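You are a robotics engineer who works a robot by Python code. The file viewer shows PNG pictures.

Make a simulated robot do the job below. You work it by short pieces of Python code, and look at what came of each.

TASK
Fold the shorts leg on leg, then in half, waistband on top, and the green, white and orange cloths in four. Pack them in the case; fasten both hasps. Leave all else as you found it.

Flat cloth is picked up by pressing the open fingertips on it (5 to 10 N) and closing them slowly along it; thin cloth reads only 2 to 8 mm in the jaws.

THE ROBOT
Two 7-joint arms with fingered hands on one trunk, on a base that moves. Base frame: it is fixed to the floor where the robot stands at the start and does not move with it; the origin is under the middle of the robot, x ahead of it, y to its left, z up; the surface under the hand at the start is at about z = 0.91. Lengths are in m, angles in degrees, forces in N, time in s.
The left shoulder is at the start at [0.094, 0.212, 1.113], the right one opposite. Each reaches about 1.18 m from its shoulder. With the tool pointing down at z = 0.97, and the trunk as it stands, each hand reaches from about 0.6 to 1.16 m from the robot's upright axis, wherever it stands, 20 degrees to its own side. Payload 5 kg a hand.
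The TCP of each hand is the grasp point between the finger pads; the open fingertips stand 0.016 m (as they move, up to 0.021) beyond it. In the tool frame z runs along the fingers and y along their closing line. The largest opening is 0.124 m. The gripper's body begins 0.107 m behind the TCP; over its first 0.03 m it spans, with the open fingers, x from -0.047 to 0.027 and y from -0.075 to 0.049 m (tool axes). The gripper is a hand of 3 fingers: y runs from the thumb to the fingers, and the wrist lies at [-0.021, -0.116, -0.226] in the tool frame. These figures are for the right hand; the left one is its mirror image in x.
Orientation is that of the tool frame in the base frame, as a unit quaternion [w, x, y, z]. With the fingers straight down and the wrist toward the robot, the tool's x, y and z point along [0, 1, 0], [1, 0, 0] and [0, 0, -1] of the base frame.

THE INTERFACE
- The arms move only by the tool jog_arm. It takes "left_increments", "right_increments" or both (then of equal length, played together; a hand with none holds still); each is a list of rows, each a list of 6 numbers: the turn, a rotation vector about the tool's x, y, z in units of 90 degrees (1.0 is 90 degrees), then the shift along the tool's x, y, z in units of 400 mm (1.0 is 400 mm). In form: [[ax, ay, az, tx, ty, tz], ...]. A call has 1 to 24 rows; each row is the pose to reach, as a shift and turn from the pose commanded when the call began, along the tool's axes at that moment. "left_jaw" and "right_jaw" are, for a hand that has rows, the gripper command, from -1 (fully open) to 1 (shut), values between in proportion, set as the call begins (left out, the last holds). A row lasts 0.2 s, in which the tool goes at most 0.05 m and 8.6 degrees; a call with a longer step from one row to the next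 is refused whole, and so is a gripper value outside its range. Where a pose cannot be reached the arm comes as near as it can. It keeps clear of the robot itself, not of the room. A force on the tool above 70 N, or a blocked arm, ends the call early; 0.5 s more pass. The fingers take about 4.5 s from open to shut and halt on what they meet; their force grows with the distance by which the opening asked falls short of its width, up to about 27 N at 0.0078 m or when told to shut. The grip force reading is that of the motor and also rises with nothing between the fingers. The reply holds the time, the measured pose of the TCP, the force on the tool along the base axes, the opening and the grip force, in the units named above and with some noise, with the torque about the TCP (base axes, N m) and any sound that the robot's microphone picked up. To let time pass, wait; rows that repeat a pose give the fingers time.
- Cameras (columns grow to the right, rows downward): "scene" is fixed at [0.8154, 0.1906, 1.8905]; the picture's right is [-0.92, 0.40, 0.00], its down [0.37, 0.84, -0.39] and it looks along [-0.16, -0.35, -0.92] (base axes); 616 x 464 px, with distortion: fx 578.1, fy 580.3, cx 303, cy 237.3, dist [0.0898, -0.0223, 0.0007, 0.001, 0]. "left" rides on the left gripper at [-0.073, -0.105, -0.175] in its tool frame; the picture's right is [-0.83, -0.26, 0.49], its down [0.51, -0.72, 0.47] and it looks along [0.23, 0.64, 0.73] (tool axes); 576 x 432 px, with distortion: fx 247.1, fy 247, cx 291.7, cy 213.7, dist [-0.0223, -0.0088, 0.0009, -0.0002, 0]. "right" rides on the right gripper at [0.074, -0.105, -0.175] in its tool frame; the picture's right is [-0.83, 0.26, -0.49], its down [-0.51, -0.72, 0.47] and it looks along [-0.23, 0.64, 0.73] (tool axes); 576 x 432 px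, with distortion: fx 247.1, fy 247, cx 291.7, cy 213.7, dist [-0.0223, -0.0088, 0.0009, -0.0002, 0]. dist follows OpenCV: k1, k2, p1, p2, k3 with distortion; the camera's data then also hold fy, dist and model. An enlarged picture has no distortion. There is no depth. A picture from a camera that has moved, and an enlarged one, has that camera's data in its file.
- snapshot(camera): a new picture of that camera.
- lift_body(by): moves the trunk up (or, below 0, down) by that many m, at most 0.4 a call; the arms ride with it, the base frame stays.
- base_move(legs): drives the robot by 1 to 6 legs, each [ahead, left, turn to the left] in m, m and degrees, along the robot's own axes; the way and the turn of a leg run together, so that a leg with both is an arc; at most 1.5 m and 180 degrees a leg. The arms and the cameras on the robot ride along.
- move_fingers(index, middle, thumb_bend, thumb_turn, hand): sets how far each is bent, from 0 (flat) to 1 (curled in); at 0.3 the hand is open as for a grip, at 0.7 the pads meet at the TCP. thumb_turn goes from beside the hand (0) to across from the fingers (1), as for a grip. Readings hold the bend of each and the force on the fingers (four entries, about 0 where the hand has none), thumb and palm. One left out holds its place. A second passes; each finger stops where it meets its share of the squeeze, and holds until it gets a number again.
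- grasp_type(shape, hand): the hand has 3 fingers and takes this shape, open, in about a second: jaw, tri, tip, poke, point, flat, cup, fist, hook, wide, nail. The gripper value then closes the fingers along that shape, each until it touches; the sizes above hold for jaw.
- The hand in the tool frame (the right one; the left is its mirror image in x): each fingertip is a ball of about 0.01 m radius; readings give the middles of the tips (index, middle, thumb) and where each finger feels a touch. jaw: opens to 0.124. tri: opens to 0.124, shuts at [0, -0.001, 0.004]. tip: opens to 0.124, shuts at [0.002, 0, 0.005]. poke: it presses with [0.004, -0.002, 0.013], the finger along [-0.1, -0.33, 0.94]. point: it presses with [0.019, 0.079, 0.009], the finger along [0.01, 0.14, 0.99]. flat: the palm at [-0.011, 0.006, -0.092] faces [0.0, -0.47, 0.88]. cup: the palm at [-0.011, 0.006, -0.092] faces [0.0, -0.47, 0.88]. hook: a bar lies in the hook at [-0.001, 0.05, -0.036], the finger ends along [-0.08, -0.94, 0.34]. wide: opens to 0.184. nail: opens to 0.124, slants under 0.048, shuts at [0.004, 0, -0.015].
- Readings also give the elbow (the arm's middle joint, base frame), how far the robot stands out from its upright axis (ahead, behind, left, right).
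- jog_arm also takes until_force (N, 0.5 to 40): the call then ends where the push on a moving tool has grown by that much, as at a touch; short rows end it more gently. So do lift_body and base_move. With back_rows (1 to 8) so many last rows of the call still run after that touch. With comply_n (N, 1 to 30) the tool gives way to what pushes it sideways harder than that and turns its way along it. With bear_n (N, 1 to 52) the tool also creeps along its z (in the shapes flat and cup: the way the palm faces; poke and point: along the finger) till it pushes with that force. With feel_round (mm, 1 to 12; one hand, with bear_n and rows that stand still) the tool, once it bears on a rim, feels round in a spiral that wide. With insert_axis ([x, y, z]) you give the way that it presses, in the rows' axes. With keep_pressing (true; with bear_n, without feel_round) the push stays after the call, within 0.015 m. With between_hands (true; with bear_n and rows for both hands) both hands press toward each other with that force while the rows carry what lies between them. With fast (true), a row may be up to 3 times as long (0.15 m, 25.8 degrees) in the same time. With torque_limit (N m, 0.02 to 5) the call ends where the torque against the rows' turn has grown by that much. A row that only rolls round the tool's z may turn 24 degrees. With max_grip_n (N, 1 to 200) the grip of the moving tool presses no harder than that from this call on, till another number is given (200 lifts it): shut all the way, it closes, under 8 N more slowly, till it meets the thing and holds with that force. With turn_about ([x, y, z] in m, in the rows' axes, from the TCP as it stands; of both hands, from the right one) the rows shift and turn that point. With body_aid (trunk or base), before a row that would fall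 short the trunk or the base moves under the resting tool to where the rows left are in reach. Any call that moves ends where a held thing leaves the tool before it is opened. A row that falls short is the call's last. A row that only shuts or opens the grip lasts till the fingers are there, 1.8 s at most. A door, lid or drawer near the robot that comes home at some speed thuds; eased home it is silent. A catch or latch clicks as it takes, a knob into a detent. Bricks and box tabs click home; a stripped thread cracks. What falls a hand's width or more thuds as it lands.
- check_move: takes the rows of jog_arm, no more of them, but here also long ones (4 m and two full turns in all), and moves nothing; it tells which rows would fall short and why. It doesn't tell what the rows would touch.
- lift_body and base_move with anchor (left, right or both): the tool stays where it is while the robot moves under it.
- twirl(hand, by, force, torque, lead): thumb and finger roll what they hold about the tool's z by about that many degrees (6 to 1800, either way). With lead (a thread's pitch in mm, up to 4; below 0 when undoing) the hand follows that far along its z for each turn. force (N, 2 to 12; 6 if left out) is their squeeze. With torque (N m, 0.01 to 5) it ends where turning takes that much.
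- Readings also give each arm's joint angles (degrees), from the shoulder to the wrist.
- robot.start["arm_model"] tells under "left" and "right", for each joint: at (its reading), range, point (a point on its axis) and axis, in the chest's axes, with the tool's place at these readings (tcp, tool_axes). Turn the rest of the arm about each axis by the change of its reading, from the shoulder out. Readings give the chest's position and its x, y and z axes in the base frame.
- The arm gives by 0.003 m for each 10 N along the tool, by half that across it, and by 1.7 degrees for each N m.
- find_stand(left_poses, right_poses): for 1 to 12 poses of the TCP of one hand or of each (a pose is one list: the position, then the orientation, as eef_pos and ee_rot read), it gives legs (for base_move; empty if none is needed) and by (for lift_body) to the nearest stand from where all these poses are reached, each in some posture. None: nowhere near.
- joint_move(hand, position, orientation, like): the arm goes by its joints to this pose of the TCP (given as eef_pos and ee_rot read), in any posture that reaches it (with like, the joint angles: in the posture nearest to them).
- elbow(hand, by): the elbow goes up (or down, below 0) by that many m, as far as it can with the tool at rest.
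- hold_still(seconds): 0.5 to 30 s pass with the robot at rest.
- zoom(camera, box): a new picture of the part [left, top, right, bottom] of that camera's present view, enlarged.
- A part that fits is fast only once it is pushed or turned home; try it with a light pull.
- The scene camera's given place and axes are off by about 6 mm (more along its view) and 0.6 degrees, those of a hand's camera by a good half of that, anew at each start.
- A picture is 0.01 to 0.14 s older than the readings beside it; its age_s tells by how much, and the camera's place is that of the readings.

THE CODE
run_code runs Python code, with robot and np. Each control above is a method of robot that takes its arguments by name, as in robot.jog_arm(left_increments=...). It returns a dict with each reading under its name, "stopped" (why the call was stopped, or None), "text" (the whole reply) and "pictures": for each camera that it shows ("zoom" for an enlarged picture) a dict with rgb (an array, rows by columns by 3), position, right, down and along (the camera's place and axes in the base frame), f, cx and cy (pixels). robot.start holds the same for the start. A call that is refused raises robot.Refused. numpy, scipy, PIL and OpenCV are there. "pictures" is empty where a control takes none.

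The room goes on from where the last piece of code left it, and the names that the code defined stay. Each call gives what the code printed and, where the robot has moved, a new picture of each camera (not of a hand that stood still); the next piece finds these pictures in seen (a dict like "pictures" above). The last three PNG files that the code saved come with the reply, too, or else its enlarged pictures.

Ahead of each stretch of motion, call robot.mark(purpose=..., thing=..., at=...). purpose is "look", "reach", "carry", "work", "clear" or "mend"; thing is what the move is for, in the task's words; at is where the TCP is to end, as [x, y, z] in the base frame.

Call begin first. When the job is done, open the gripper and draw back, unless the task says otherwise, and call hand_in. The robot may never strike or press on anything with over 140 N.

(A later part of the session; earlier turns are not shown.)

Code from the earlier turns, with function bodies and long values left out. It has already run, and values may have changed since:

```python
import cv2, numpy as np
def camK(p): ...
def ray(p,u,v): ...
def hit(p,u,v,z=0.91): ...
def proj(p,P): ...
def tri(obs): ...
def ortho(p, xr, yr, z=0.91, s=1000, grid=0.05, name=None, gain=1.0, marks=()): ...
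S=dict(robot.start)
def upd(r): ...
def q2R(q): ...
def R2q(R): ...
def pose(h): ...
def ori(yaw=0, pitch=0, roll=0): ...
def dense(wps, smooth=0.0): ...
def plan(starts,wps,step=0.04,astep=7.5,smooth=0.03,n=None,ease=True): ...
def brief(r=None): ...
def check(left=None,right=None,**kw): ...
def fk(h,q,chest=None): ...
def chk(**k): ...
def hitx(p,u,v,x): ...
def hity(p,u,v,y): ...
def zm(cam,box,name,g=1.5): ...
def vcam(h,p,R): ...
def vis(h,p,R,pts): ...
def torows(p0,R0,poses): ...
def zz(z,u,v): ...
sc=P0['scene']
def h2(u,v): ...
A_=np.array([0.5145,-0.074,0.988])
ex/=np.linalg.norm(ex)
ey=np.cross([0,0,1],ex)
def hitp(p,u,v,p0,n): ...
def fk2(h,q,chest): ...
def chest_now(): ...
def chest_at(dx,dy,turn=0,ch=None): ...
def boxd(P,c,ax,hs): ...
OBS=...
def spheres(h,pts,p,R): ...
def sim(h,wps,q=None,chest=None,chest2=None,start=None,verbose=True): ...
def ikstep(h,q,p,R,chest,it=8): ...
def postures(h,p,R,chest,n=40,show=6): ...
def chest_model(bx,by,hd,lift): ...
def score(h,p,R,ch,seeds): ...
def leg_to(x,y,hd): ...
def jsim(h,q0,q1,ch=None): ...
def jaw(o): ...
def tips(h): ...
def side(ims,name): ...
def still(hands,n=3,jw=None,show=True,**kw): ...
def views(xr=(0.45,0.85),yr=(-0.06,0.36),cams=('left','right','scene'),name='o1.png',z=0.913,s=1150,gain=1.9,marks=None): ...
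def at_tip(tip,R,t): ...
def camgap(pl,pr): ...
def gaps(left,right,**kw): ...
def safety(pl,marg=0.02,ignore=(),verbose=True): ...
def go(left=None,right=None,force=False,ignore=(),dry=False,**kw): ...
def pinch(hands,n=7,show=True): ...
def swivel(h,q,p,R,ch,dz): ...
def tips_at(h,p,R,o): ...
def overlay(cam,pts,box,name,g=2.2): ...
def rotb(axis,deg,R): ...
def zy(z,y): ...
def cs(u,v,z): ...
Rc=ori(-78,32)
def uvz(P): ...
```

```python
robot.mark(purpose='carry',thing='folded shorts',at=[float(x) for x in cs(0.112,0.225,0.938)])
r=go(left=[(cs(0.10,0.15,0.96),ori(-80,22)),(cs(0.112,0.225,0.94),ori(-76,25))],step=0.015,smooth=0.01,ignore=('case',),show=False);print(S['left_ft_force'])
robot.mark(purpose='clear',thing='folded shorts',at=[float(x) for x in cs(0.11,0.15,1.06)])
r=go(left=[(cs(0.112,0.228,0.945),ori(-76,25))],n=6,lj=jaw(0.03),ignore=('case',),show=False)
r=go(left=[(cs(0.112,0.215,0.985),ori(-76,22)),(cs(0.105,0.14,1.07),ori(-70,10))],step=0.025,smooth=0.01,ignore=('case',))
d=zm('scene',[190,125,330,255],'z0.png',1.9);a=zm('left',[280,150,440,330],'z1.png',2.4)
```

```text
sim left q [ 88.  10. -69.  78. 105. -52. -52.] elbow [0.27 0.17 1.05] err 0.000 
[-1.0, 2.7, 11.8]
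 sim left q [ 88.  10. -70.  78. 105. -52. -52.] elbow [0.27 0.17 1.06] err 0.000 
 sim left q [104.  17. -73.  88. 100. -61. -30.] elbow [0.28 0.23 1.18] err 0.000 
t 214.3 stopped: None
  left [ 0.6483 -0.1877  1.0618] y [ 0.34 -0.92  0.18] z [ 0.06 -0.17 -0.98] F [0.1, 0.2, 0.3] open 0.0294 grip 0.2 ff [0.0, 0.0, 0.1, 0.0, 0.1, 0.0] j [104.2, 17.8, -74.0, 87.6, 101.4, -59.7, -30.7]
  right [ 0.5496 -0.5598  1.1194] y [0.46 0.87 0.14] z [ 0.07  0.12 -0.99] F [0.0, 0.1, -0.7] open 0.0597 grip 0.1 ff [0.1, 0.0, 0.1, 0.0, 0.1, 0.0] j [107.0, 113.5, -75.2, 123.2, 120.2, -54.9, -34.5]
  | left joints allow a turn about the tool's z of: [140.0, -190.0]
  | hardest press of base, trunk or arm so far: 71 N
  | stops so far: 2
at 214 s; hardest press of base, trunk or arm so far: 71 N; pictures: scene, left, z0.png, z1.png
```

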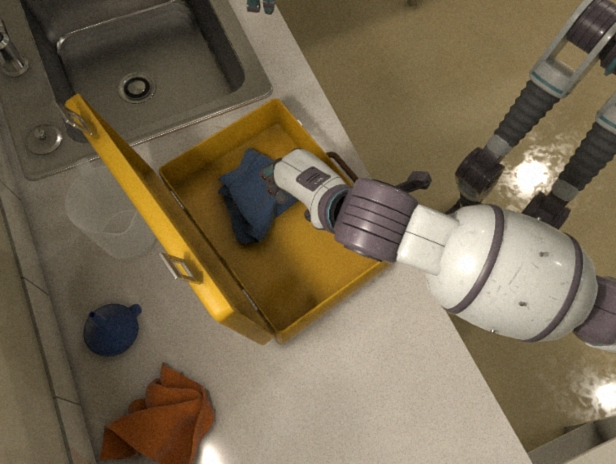

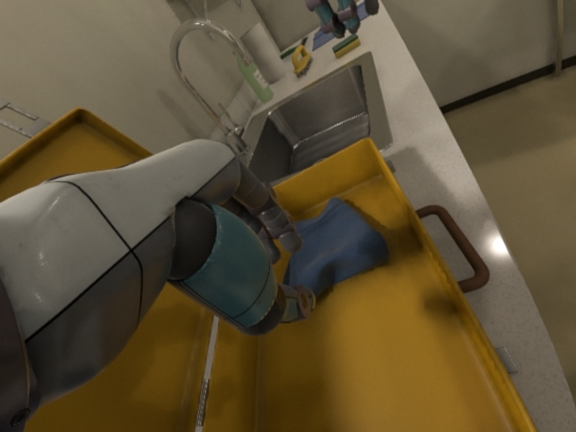

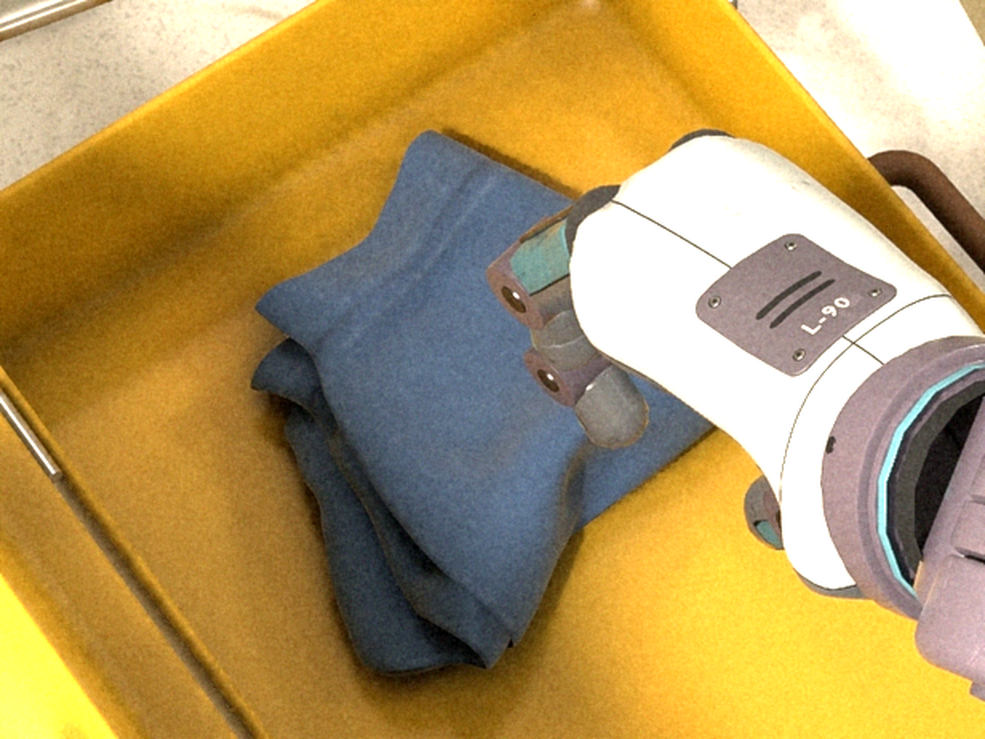

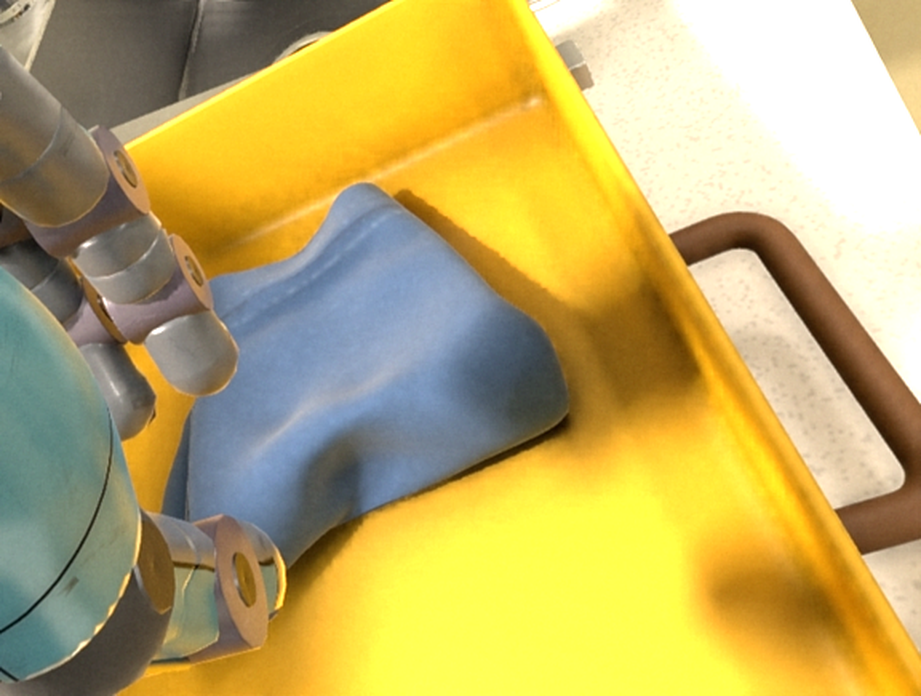

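```python
vc=vcam('left',np.array([0.6862,-0.324,1.1095]),ori(-78,30))
for s_,l_ in [((243,202),(335,431)),((256,199),(362,428)),((231,182),(285,405)),((222,166),(254,362))]:
    X,e=tri([(sc,*s_),(vc,*l_)]);print(uvz(X),np.round(e,3))
print('pinch',uvz([0.6862,-0.324,1.1095]))
for uv in [(385,672),(290,410),(258,305),(430,130),(490,665)]:print(uvz(hit(*zz(d,*uv),0.925)))
b=zm('right',[215,120,325,240],'z2.png',2.6)
```

```text
[0.167 0.239 0.952] [0.004 0.004]
[0.143 0.236 0.943] [0.002 0.002]
[0.179 0.241 1.022] [0.011 0.011]
[0.184 0.256 1.063] [0.008 0.008]
pinch [0.116 0.28  1.11 ]
[0.21  0.188 0.925]
[0.184 0.283 0.925]
[0.172 0.322 0.925]
[0.088 0.345 0.925]
[0.182 0.171 0.925]
at 214 s; hardest press of base, trunk or arm so far: 71 N; pictures: z2.png
```

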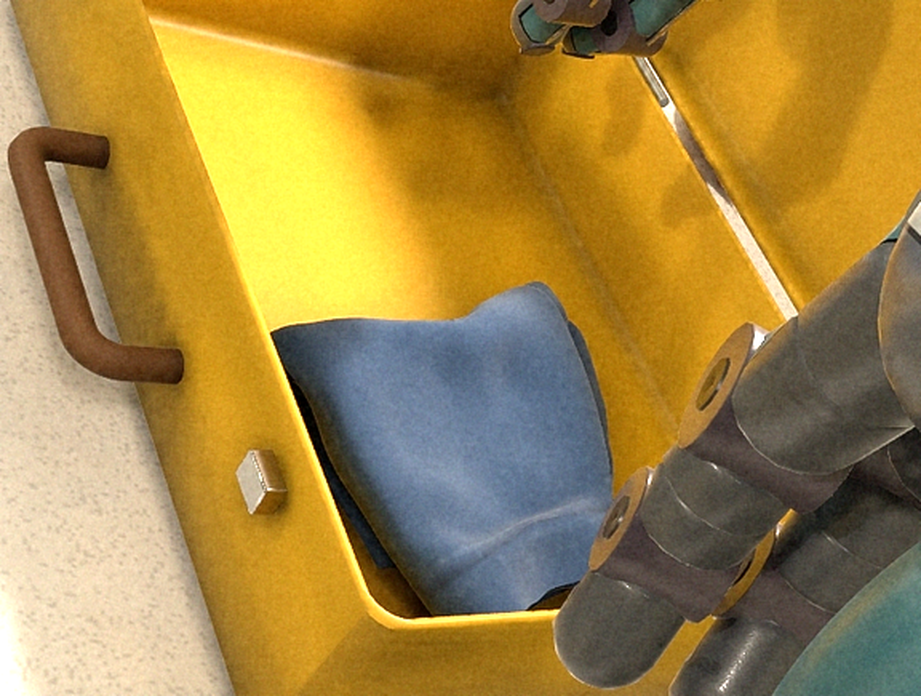

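```python
print([uvz(hit(*zz(d,*uv),0.93)) for uv in [(580,525),(548,585),(515,640)]],[uvz(hit(*zz(a,*uv),0.925)) for uv in [(355,520),(290,565),(565,420)]])
Rg=ori(-52,17);tT=np.array([0,-0.0345,0.003])
th=cs(0.135,0.178,0.945)
robot.mark(purpose='mend',thing='folded shorts',at=[float(x) for x in cs(0.15,0.20,0.935)])
r=go(left=[at_tip(th+[0,0,0.04],Rg,tT),at_tip(th,Rg,tT)],lj=jaw(0.049),step=0.02,ignore=('case',))
print([uvz(t) for t in tips('left')])
a=overlay('left',tips('left')+[cs(0.135,0.178,0.925)],[230,170,430,370],'z1.png');b=overlay('right',tips('left'),[215,120,325,240],'z2.png',2.6)
```

```text
[array([0.132, 0.192, 0.93 ]), array([0.152, 0.181, 0.93 ]), array([0.171, 0.171, 0.93 ])] [array([0.12 , 0.19 , 0.925]), array([0.147, 0.181, 0.925]), array([0.04 , 0.199, 0.925])]
 sim left q [ 97.  14. -80.  86.  79. -41.  -9.] elbow [0.28 0.2  1.12] err 0.000 
t 216.3 stopped: None
  left [ 0.7032 -0.2461  0.9581] y [ 0.59 -0.76  0.29] z [ 0.17 -0.23 -0.96] F [0.1, 0.1, 0.6] open 0.0468 grip 0.0 ff [0.1, 0.0, 0.0, 0.1, 0.0, 0.1] j [98.1, 13.8, -81.0, 86.2, 80.1, -40.1, -8.8]
  right [ 0.5498 -0.5598  1.1196] y [0.46 0.87 0.14] z [ 0.07  0.12 -0.99] F [0.1, 0.1, -0.7] open 0.0597 grip 0.1 ff [0.0, 0.0, 0.0, 0.1, 0.0, 0.0] j [107.0, 113.5, -75.3, 123.2, 120.2, -54.9, -34.5]
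  | left joints allow a turn about the tool's z of: [150.0, -180.0]
  | hardest press of base, trunk or arm so far: 71 N
  | stops so far: 2
[array([0.156, 0.242, 0.963]), array([0.177, 0.232, 0.963]), array([0.135, 0.178, 0.945])]
at 216 s; hardest press of base, trunk or arm so far: 71 N; pictures: scene, left, z1.png, z2.png
```

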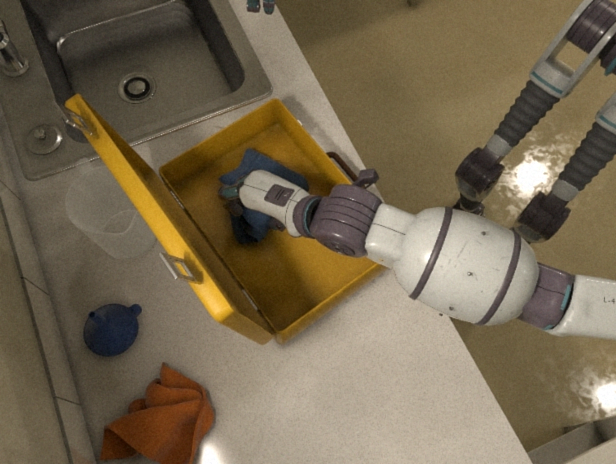

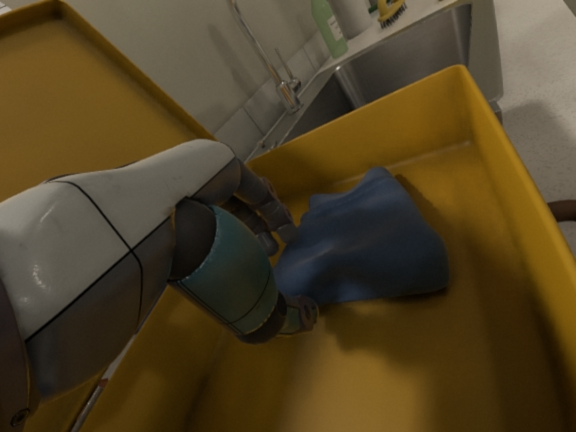

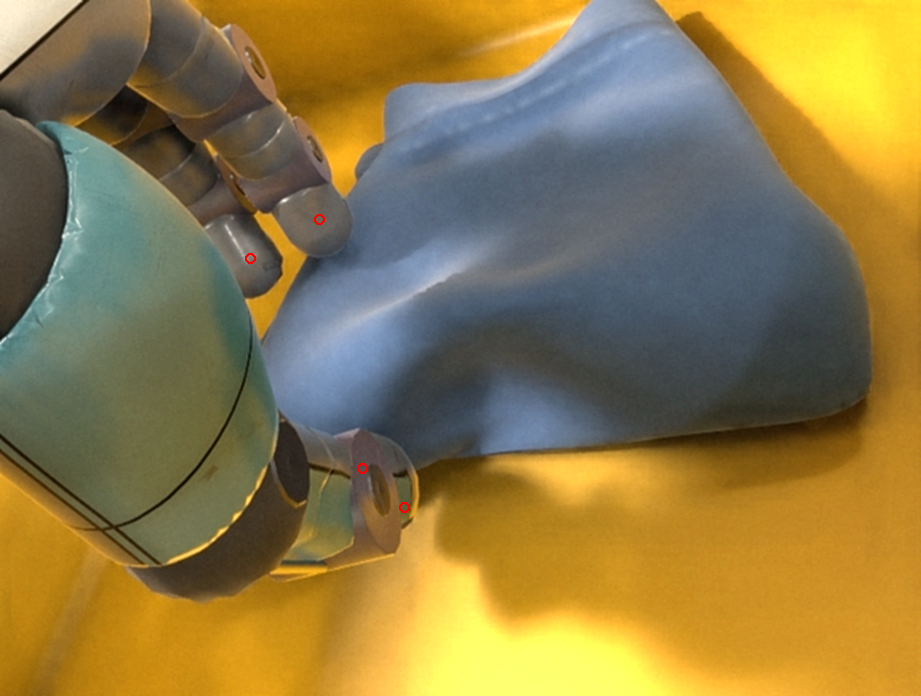

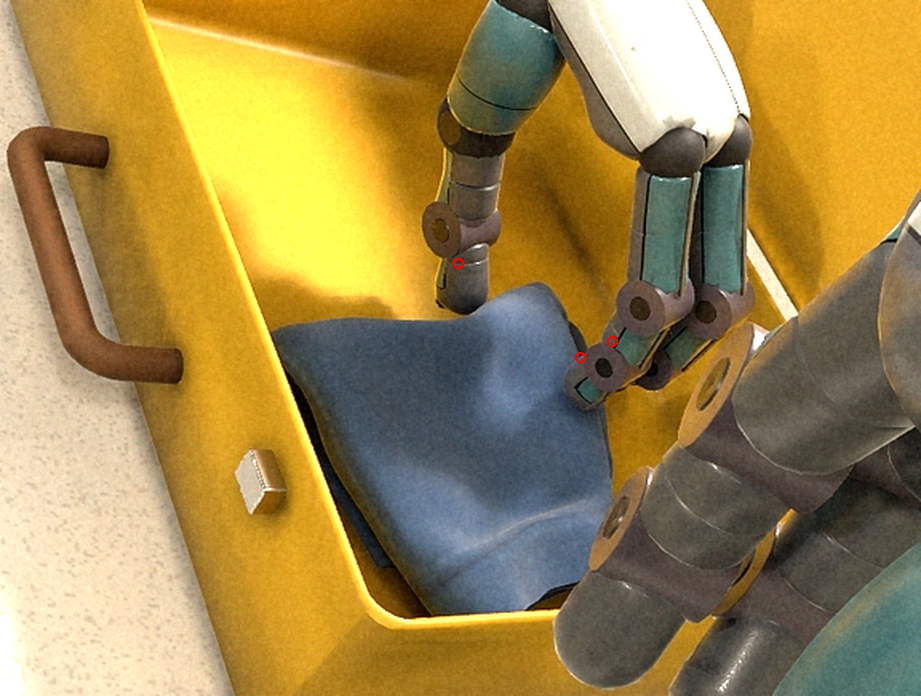

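```python
r=go(left=[at_tip(cs(0.130,0.169,0.94),Rg,tT),at_tip(cs(0.130,0.169,0.918),Rg,tT)],step=0.004,smooth=0.003,ignore=('case','counter'),until_force=4,show=False)
t=tips('left');print([uvz(x) for x in t],S['left_ft_force'],r['stopped'])
zf=t[2][2]
yh=Rg[:,1]*[1,1,0];yh/=np.linalg.norm(yh)
pend=t[2]+0.028*yh;pend[2]=zf+0.0045
r=go(left=[(pend,Rg)],n=9,ease=False,lj=1,ignore=('case','counter'),show=False)
r=still(['left'],n=2,show=False);print(S['left_ft_force'],S['left_finger_force'])
if S['left_finger_force']>20:
    Rc=ori(-78,25)
    r=go(left=[(pend+[0,0,0.07],ori(-60,20)),(cs(0.145,0.24,1.13),ori(-74,25)),(cs(0.145,0.31,1.16),Rc)],right=[([0.50,-0.66,1.14],ori(55,10))],step=0.03,ignore=('case',))
    d=zm('scene',[170,80,410,300],'z0.png',1.5);a=zm('left',[200,200,500,432],'z1.png',2.0)
```

```text
sim left q [ 95.  15. -80.  87.  78. -39. -10.] elbow [0.27 0.21 1.1 ] err 0.000 
[array([0.151, 0.232, 0.949]), array([0.173, 0.222, 0.949]), array([0.13 , 0.168, 0.93 ])] [0.2, 0.3, 0.9] stopped in row 8 (left hand): the force on the tool changed by as much as was asked; the commanded pose now lies on the row's line, as far along as the tool got
 sim left q [ 95.  15. -80.  87.  78. -40. -10.] elbow [0.27 0.21 1.1 ] err 0.000 
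[-0.8, -1.2, 6.5] 27.1
 sim left q [105.  -2. -65.  67. 109. -60. -43.] elbow [0.35 0.09 1.19] err 0.000 
 sim right q [113. 126. -78. 122. 125. -60. -41.] elbow [ 0.01 -0.92  1.28] err 0.000 
t 223.9 stopped: None
  left [ 0.7231 -0.3463  1.1568] y [ 0.2  -0.89  0.42] z [ 0.09 -0.41 -0.91] F [0.1, 0.2, -0.4] open 0.0 grip 26.8 ff [0.0, 0.0, 0.1, 0.0, 0.0, 0.0] j [105.5, -1.4, -66.2, 67.2, 110.2, -58.8, -43.2]
  right [ 0.5001 -0.6601  1.14  ] y [0.56 0.81 0.17] z [ 0.1   0.14 -0.98] F [0.3, 0.1, -0.7] open 0.0597 grip 0.0 ff [0.1, 0.1, 0.1, 0.0, 0.0, 0.0] j [110.4, 126.6, -76.8, 121.8, 127.1, -58.6, -42.0]
  | left joints allow a turn about the tool's z of: [60.0, -180.0]
  | right joints allow a turn about the tool's z of: [220.0, -160.0]
  | hardest press of base, trunk or arm so far: 71 N
  | stops so far: 2
at 224 s; hardest press of base, trunk or arm so far: 71 N; pictures: scene, right, left, z0.png, z1.png
```

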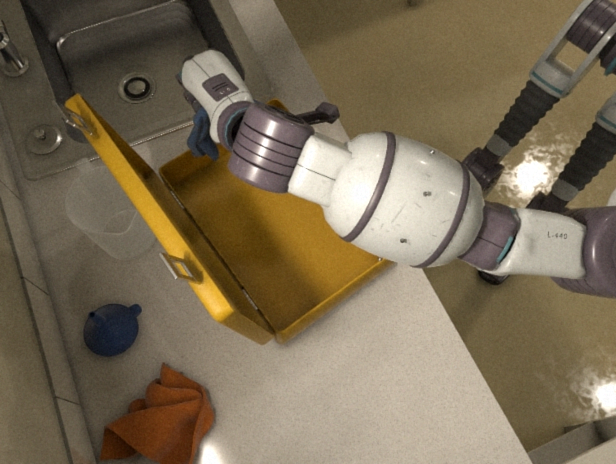

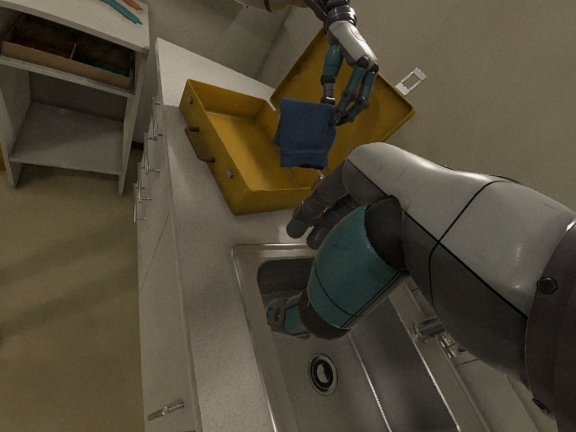

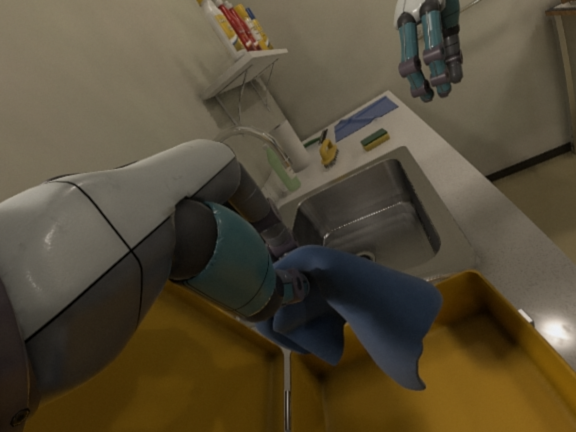

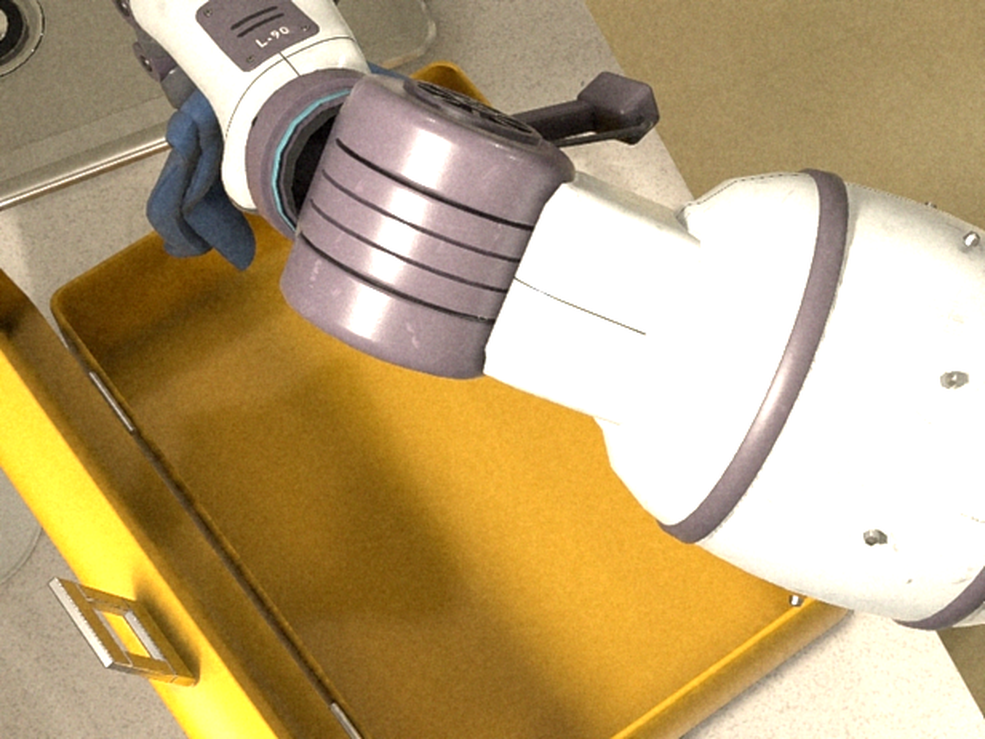

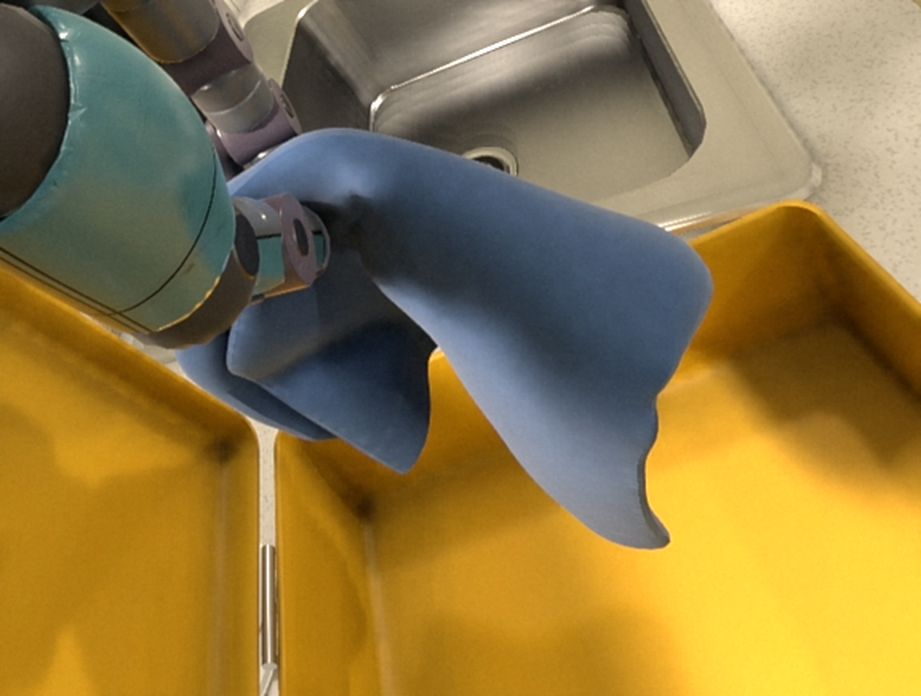

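```python
print(uvz(tri([zz(a,405,470),zz(d,245,268)])[0]),uvz(tri([zz(a,668,545),(seen['right'],275,142)])[0]))
Rc=ori(-78,25)
r=go(left=[(cs(0.14,0.44,1.16),Rc),(cs(0.14,0.455,1.10),Rc),(cs(0.14,0.42,1.075),Rc),(cs(0.14,0.36,1.045),Rc),(cs(0.14,0.315,1.015),Rc)],step=0.025,smooth=0.015,ignore=('case',))
d=zm('scene',[160,70,340,230],'z0.png',1.7);a=zm('left',[200,190,450,380],'z1.png',2.0);b=zm('right',[230,100,350,220],'z2.png',2.4)
```

```text
[0.175 0.298 1.029] [0.105 0.257 1.022]
 sim left q [ 96.  -1. -70.  68. 107. -54. -51.] elbow [0.33 0.09 1.11] err 0.000 
t 228.6 stopped: None
  left [ 0.7169 -0.3539  1.0149] y [ 0.18 -0.89  0.42] z [ 0.08 -0.42 -0.91] F [0.4, -0.3, 0.4] open 0.0 grip 26.6 ff [0.0, 0.0, 0.0, 0.0, 0.0, 0.0] j [104.3, 1.0, -84.1, 66.9, 125.9, -45.9, -57.4]
  right [ 0.5008 -0.6596  1.14  ] y [0.56 0.81 0.17] z [ 0.1   0.14 -0.98] F [0.1, 0.1, -0.9] open 0.0597 grip 0.1 ff [0.0, 0.1, 0.0, 0.0, 0.0, 0.0] j [111.0, 126.4, -77.2, 121.8, 126.6, -58.9, -41.6]
  | left joints allow a turn about the tool's z of: [60.0, -30.0]
  | hardest press of base, trunk or arm so far: 71 N
  | stops so far: 2
at 229 s; hardest press of base, trunk or arm so far: 71 N; pictures: scene, left, z0.png, z1.png, z2.png
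```

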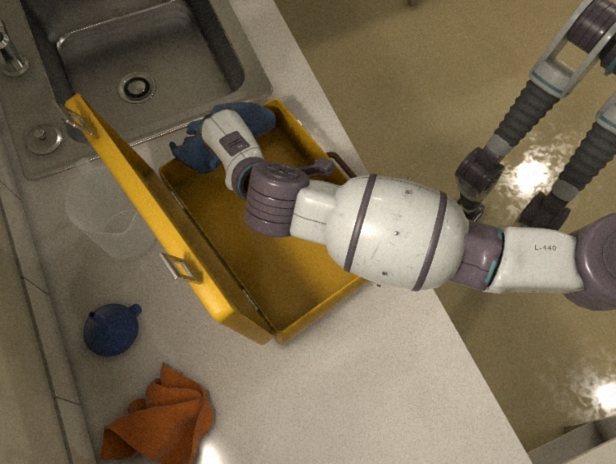

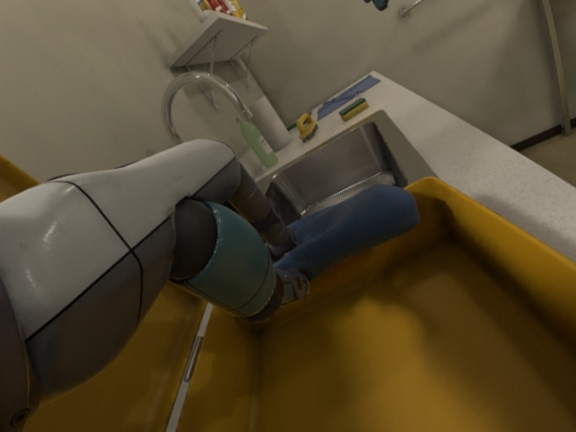

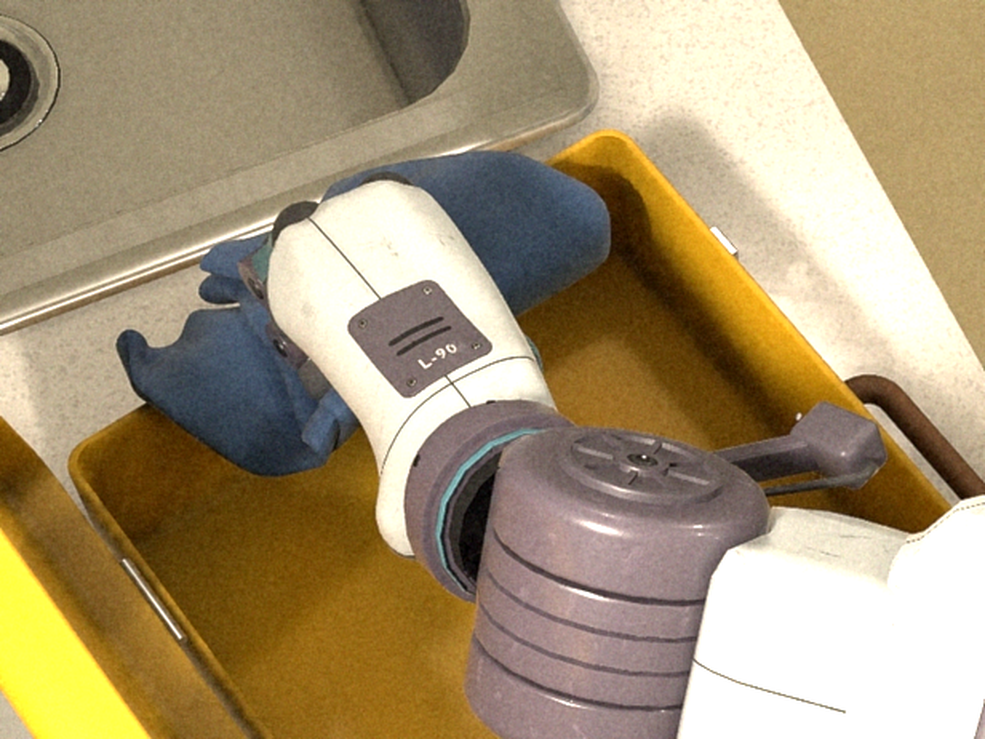

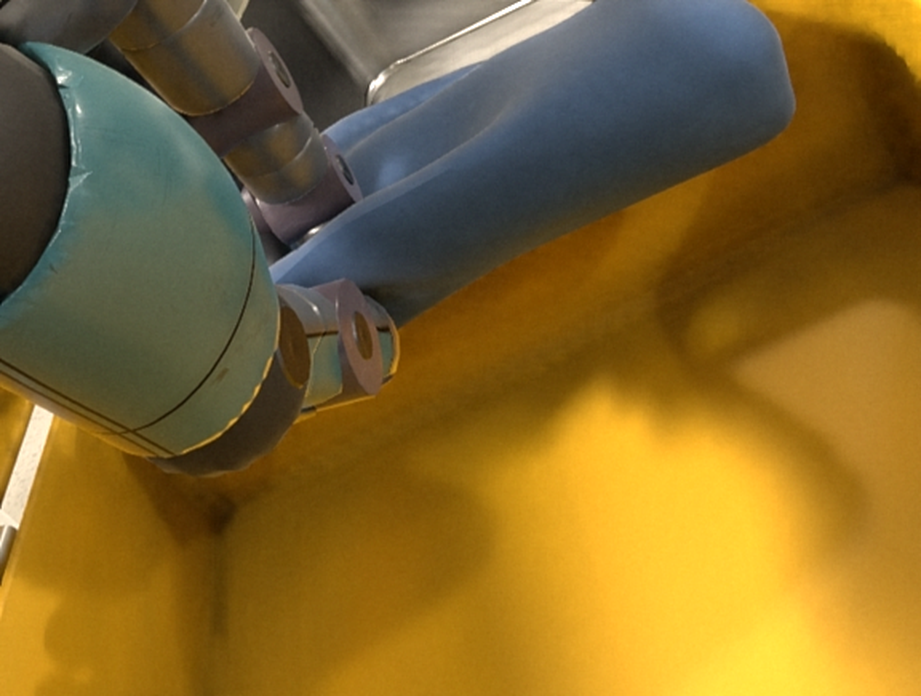

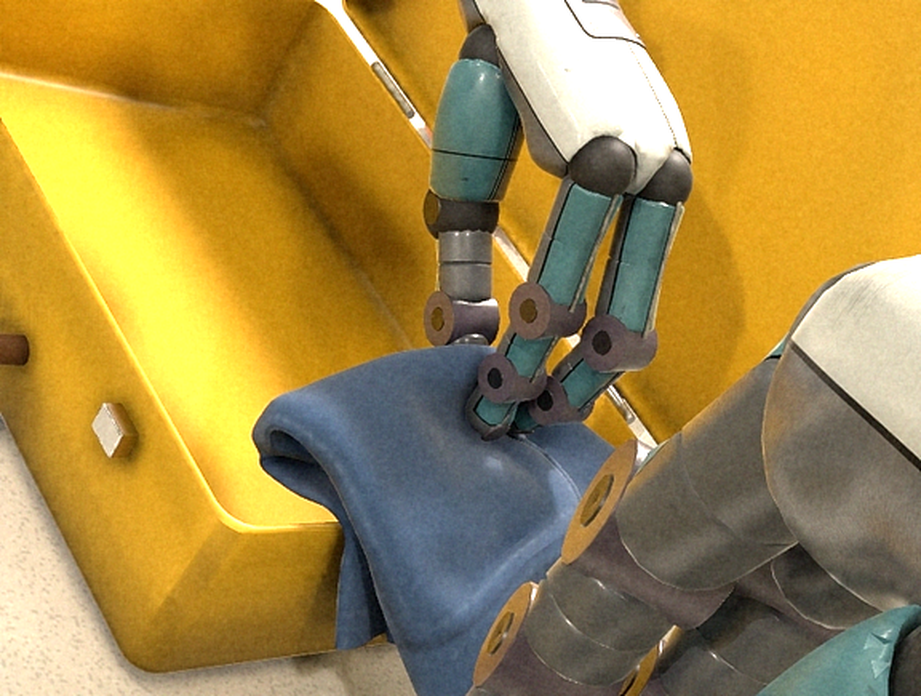

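```python
import inspect
print(pose('left'), pose('right'))
Z=zm('scene',[150,60,450,286],'z1.png',1.0)
```

```text
(left=None, right=None, force=False, ignore=(), dry=False, **kw)
(array([ 0.7169, -0.3539,  1.0149]), array([[ 0.98  ,  0.1818,  0.0812],
       [ 0.1991, -0.8874, -0.4158],
       [-0.0035,  0.4236, -0.9058]])) (array([ 0.5008, -0.6596,  1.14  ]), array([[-0.8199,  0.5641,  0.0978],
       [ 0.5725,  0.807 ,  0.1447],
       [ 0.0027,  0.1746, -0.9846]]))
at 230 s; hardest press of base, trunk or arm so far: 71 N; pictures: z1.png
```

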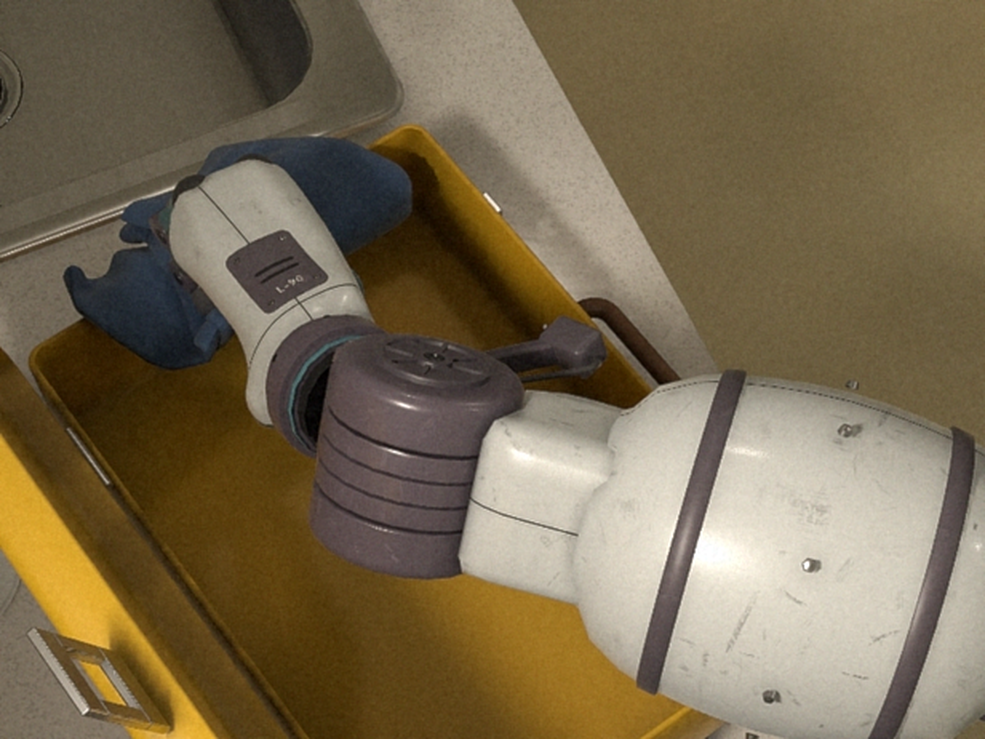

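```python
robot.mark(purpose='carry',thing='shorts',at=[float(x) for x in cs(0.135,0.225,0.95)])
r=go(left=[(cs(0.135,0.28,0.985),Rc),(cs(0.135,0.228,0.952),Rc)],ignore=('case',),step=0.018)
brief(r)
Z=zm('scene',[150,60,450,286],'z1.png',1.3)
```

```text
sim left q [ 97.   9. -80.  72. 121. -49. -61.] elbow [0.3  0.17 1.11] err 0.000 
t 232.0 stopped: None
  left [ 0.6934 -0.2691  0.9518] y [ 0.19 -0.88  0.43] z [ 0.09 -0.42 -0.9 ] F [0.5, -0.2, 0.4] open 0.0 grip 26.9 ff [0.0, 0.0, 0.1, 0.1, 0.1, 0.0] j [98.9, 9.9, -83.2, 72.5, 124.9, -46.4, -62.7]
  right [ 0.5007 -0.6596  1.1401] y [0.56 0.81 0.17] z [ 0.1   0.14 -0.98] F [-0.1, 0.1, -0.7] open 0.0597 grip 0.2 ff [0.0, 0.1, 0.0, 0.0, 0.1, 0.1] j [111.0, 126.4, -77.0, 121.8, 126.6, -58.9, -41.6]
  | left joints allow a turn about the tool's z of: [120.0, -30.0]
  | hardest press of base, trunk or arm so far: 71 N
  | stops so far: 2
t 232.0 stopped: None
  left [ 0.6934 -0.2691  0.9518] y [ 0.19 -0.88  0.43] z [ 0.09 -0.42 -0.9 ] F [0.5, -0.2, 0.4] open 0.0 grip 26.9 ff [0.0, 0.0, 0.1, 0.1, 0.1, 0.0] j [98.9, 9.9, -83.2, 72.5, 124.9, -46.4, -62.7]
  right [ 0.5007 -0.6596  1.1401] y [0.56 0.81 0.17] z [ 0.1   0.14 -0.98] F [-0.1, 0.1, -0.7] open 0.0597 grip 0.2 ff [0.0, 0.1, 0.0, 0.0, 0.1, 0.1] j [111.0, 126.4, -77.0, 121.8, 126.6, -58.9, -41.6]
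  | left joints allow a turn about the tool's z of: [120.0, -30.0]
  | hardest press of base, trunk or arm so far: 71 N
  | stops so far: 2
at 232 s; hardest press of base, trunk or arm so far: 71 N; pictures: scene, left, z1.png
```

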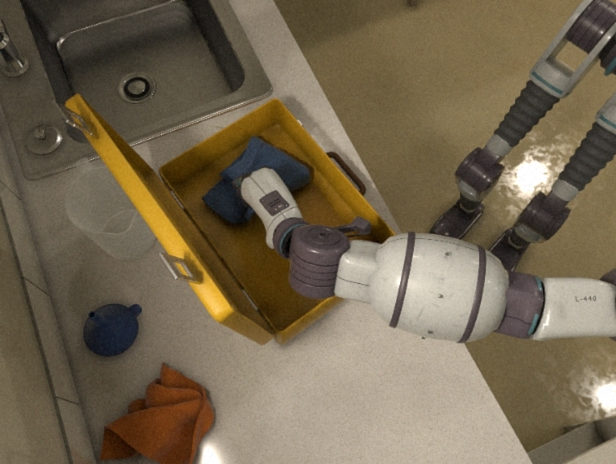

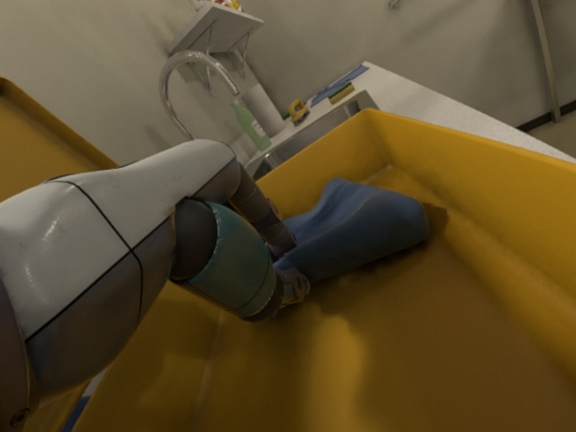

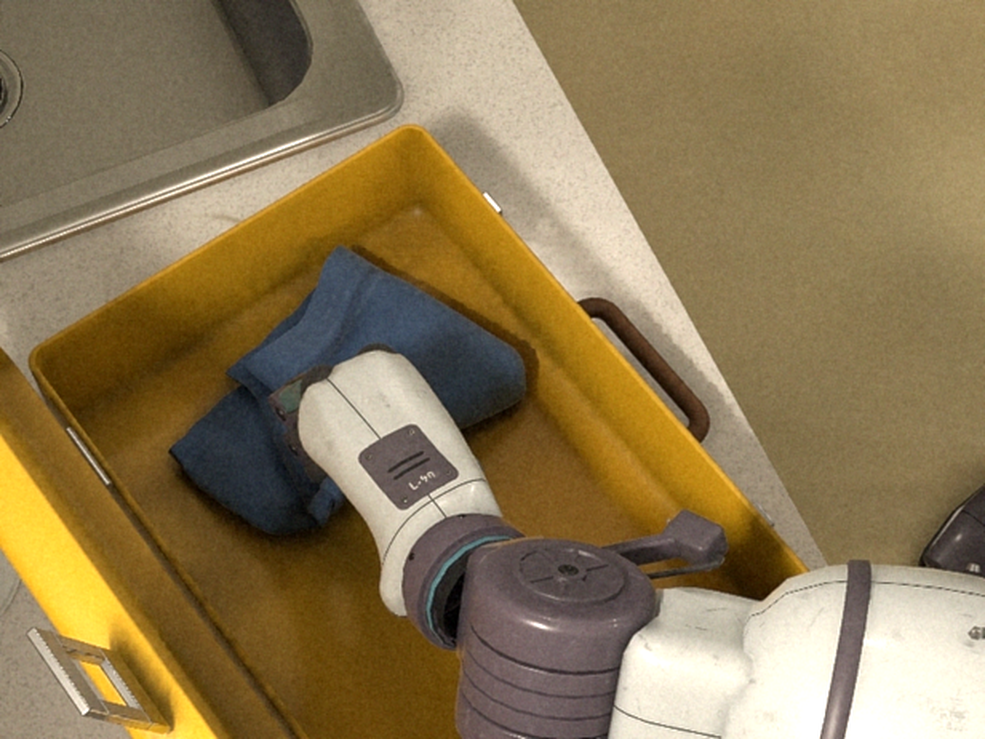

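```python
robot.mark(purpose='carry',thing='shorts',at=[float(x) for x in cs(0.135,0.225,0.945)])
r=go(left=[(cs(0.135,0.225,0.945),Rc)],ignore=('case',),step=0.018,show=False)
robot.mark(purpose='clear',thing='shorts',at=[float(x) for x in cs(0.12,0.13,1.08)])
r=still(['left'],4,jaw(0.036))
print(S['left'] if False else '')
r=go(left=[(cs(0.135,0.20,0.96),Rc),(cs(0.13,0.165,1.01),Rc),(cs(0.115,0.10,1.09),ori(-70,20))],ignore=('case',),step=0.03)
Z=zm('scene',[150,60,450,286],'z1.png',1.5)
```

```text
sim left q [ 98.  10. -83.  72. 124. -47. -63.] elbow [0.3  0.17 1.12] err 0.000 
t 234.2 stopped: None
  left [ 0.6935 -0.2656  0.9449] y [ 0.19 -0.89  0.42] z [ 0.09 -0.41 -0.91] F [0.3, 0.0, 0.5] open 0.0375 grip 0.1 ff [0.2, 0.0, 0.0, 0.0, 0.0, 0.0] j [98.5, 9.9, -83.2, 71.9, 124.9, -47.0, -62.9]
  right [ 0.5007 -0.6596  1.14  ] y [0.56 0.81 0.17] z [ 0.1   0.14 -0.98] F [-0.2, 0.2, -0.7] open 0.0597 grip 0.0 ff [0.0, 0.0, 0.0, 0.0, 0.0, 0.1] j [111.0, 126.4, -77.0, 121.8, 126.6, -58.9, -41.6]
  | left joints allow a turn about the tool's z of: [120.0, -30.0]
  | hardest press of base, trunk or arm so far: 71 N
  | stops so far: 2

 sim left q [109.  25. -80.  89. 118. -49. -42.] elbow [0.24 0.28 1.21] err 0.000 
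t 236.3 stopped: None
  left [ 0.6472 -0.1481  1.0903] y [ 0.32 -0.89  0.33] z [ 0.12 -0.31 -0.94] F [0.1, -0.1, 0.1] open 0.0375 grip 0.0 ff [0.1, 0.0, 0.0, 0.0, 0.1, 0.0] j [112.1, 25.3, -84.8, 89.0, 122.2, -47.0, -44.0]
  right [ 0.5008 -0.6596  1.1399] y [0.56 0.81 0.17] z [ 0.1   0.14 -0.98] F [0.2, 0.3, -0.6] open 0.0597 grip 0.0 ff [0.0, 0.1, 0.0, 0.0, 0.1, 0.1] j [111.0, 126.4, -77.2, 121.8, 126.6, -58.9, -41.6]
  | left joints allow a turn about the tool's z of: [140.0, -30.0]
  | hardest press of base, trunk or arm so far: 71 N
  | stops so far: 2
at 236 s; hardest press of base, trunk or arm so far: 71 N; pictures: scene, left, z1.png
```

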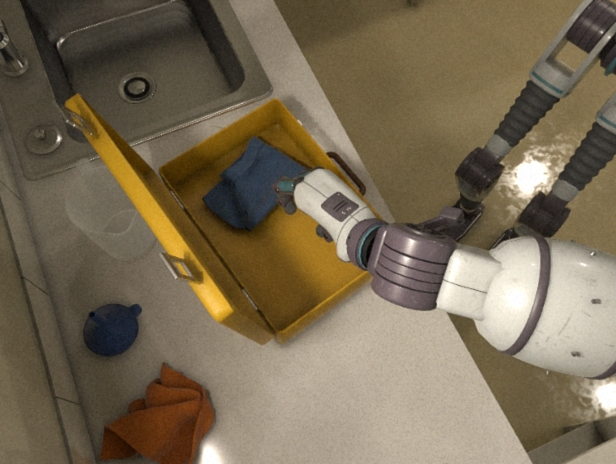

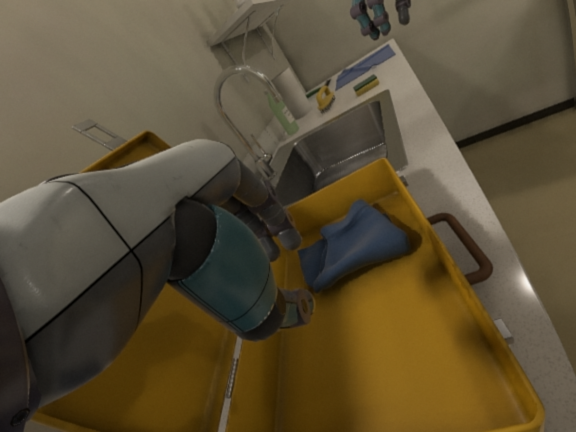

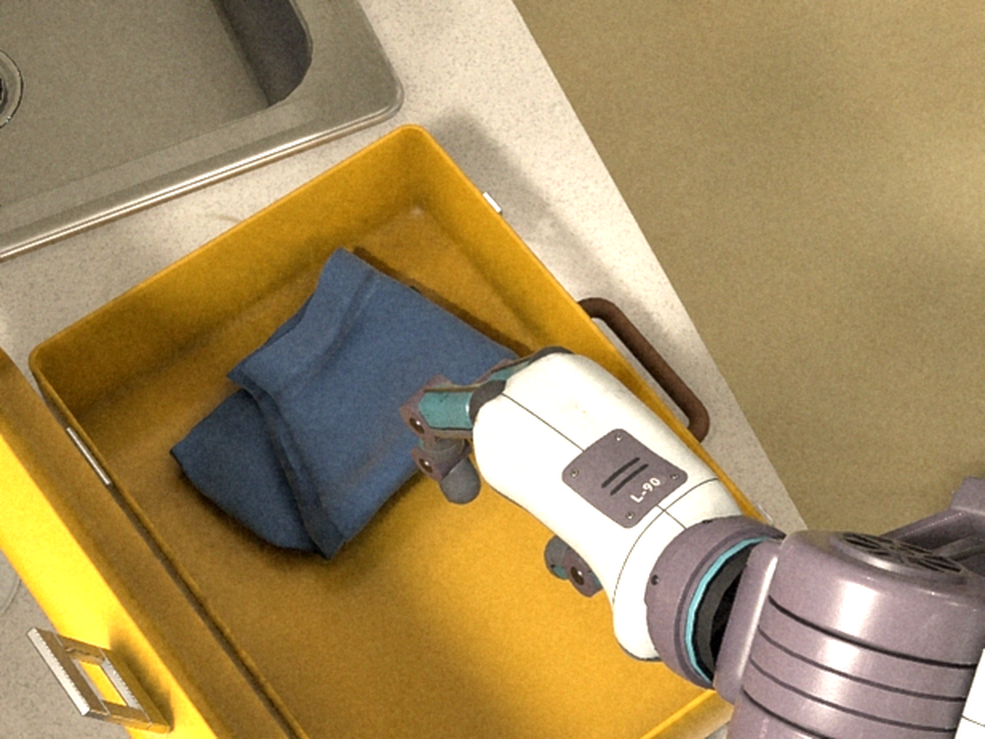

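```python
Z1=zm('left',[280,180,440,300],'z1.png',1.6)
Z2=zm('scene',[190,115,330,245],'z2.png',1.7)
print(OBS)
```

```text
{'shelf': (array([0.2 , 0.67, 1.2 ]), array([[1., 0., 0.],
       [0., 1., 0.],
       [0., 0., 1.]]), array([0.675, 0.14 , 0.05 ])), 'lowunit': (array([0.165, 0.56 , 0.43 ]), array([[1., 0., 0.],
       [0., 1., 0.],
       [0., 0., 1.]]), array([0.305, 0.24 , 0.43 ])), 'counter': (array([ 0.79 , -0.7  ,  0.455]), array([[1., 0., 0.],
       [0., 1., 0.],
       [0., 0., 1.]]), array([0.31 , 1.04 , 0.455])), 'lwall': (array([0. , 1.3, 1. ]), array([[1., 0., 0.],
       [0., 1., 0.],
       [0., 0., 1.]]), array([3.   , 0.495, 2.   ])), 'case': (array([ 0.6787, -0.227 ,  0.949 ]), array([[ 0.9782, -0.2079,  0.    ],
       [ 0.2079,  0.9782,  0.    ],
       [ 0.    ,  0.    ,  1.    ]]), array([0.13 , 0.186, 0.039])), 'lid': (array([ 0.8465, -0.191 ,  1.1131]), array([[ 0.9618, -0.2079,  0.1783],
       [ 0.2044,  0.9782,  0.0379],
       [-0.1822,  0.    ,  0.9833]]), array([0.016, 0.186, 0.132]))}
at 236 s; hardest press of base, trunk or arm so far: 71 N; pictures: z1.png, z2.png
```

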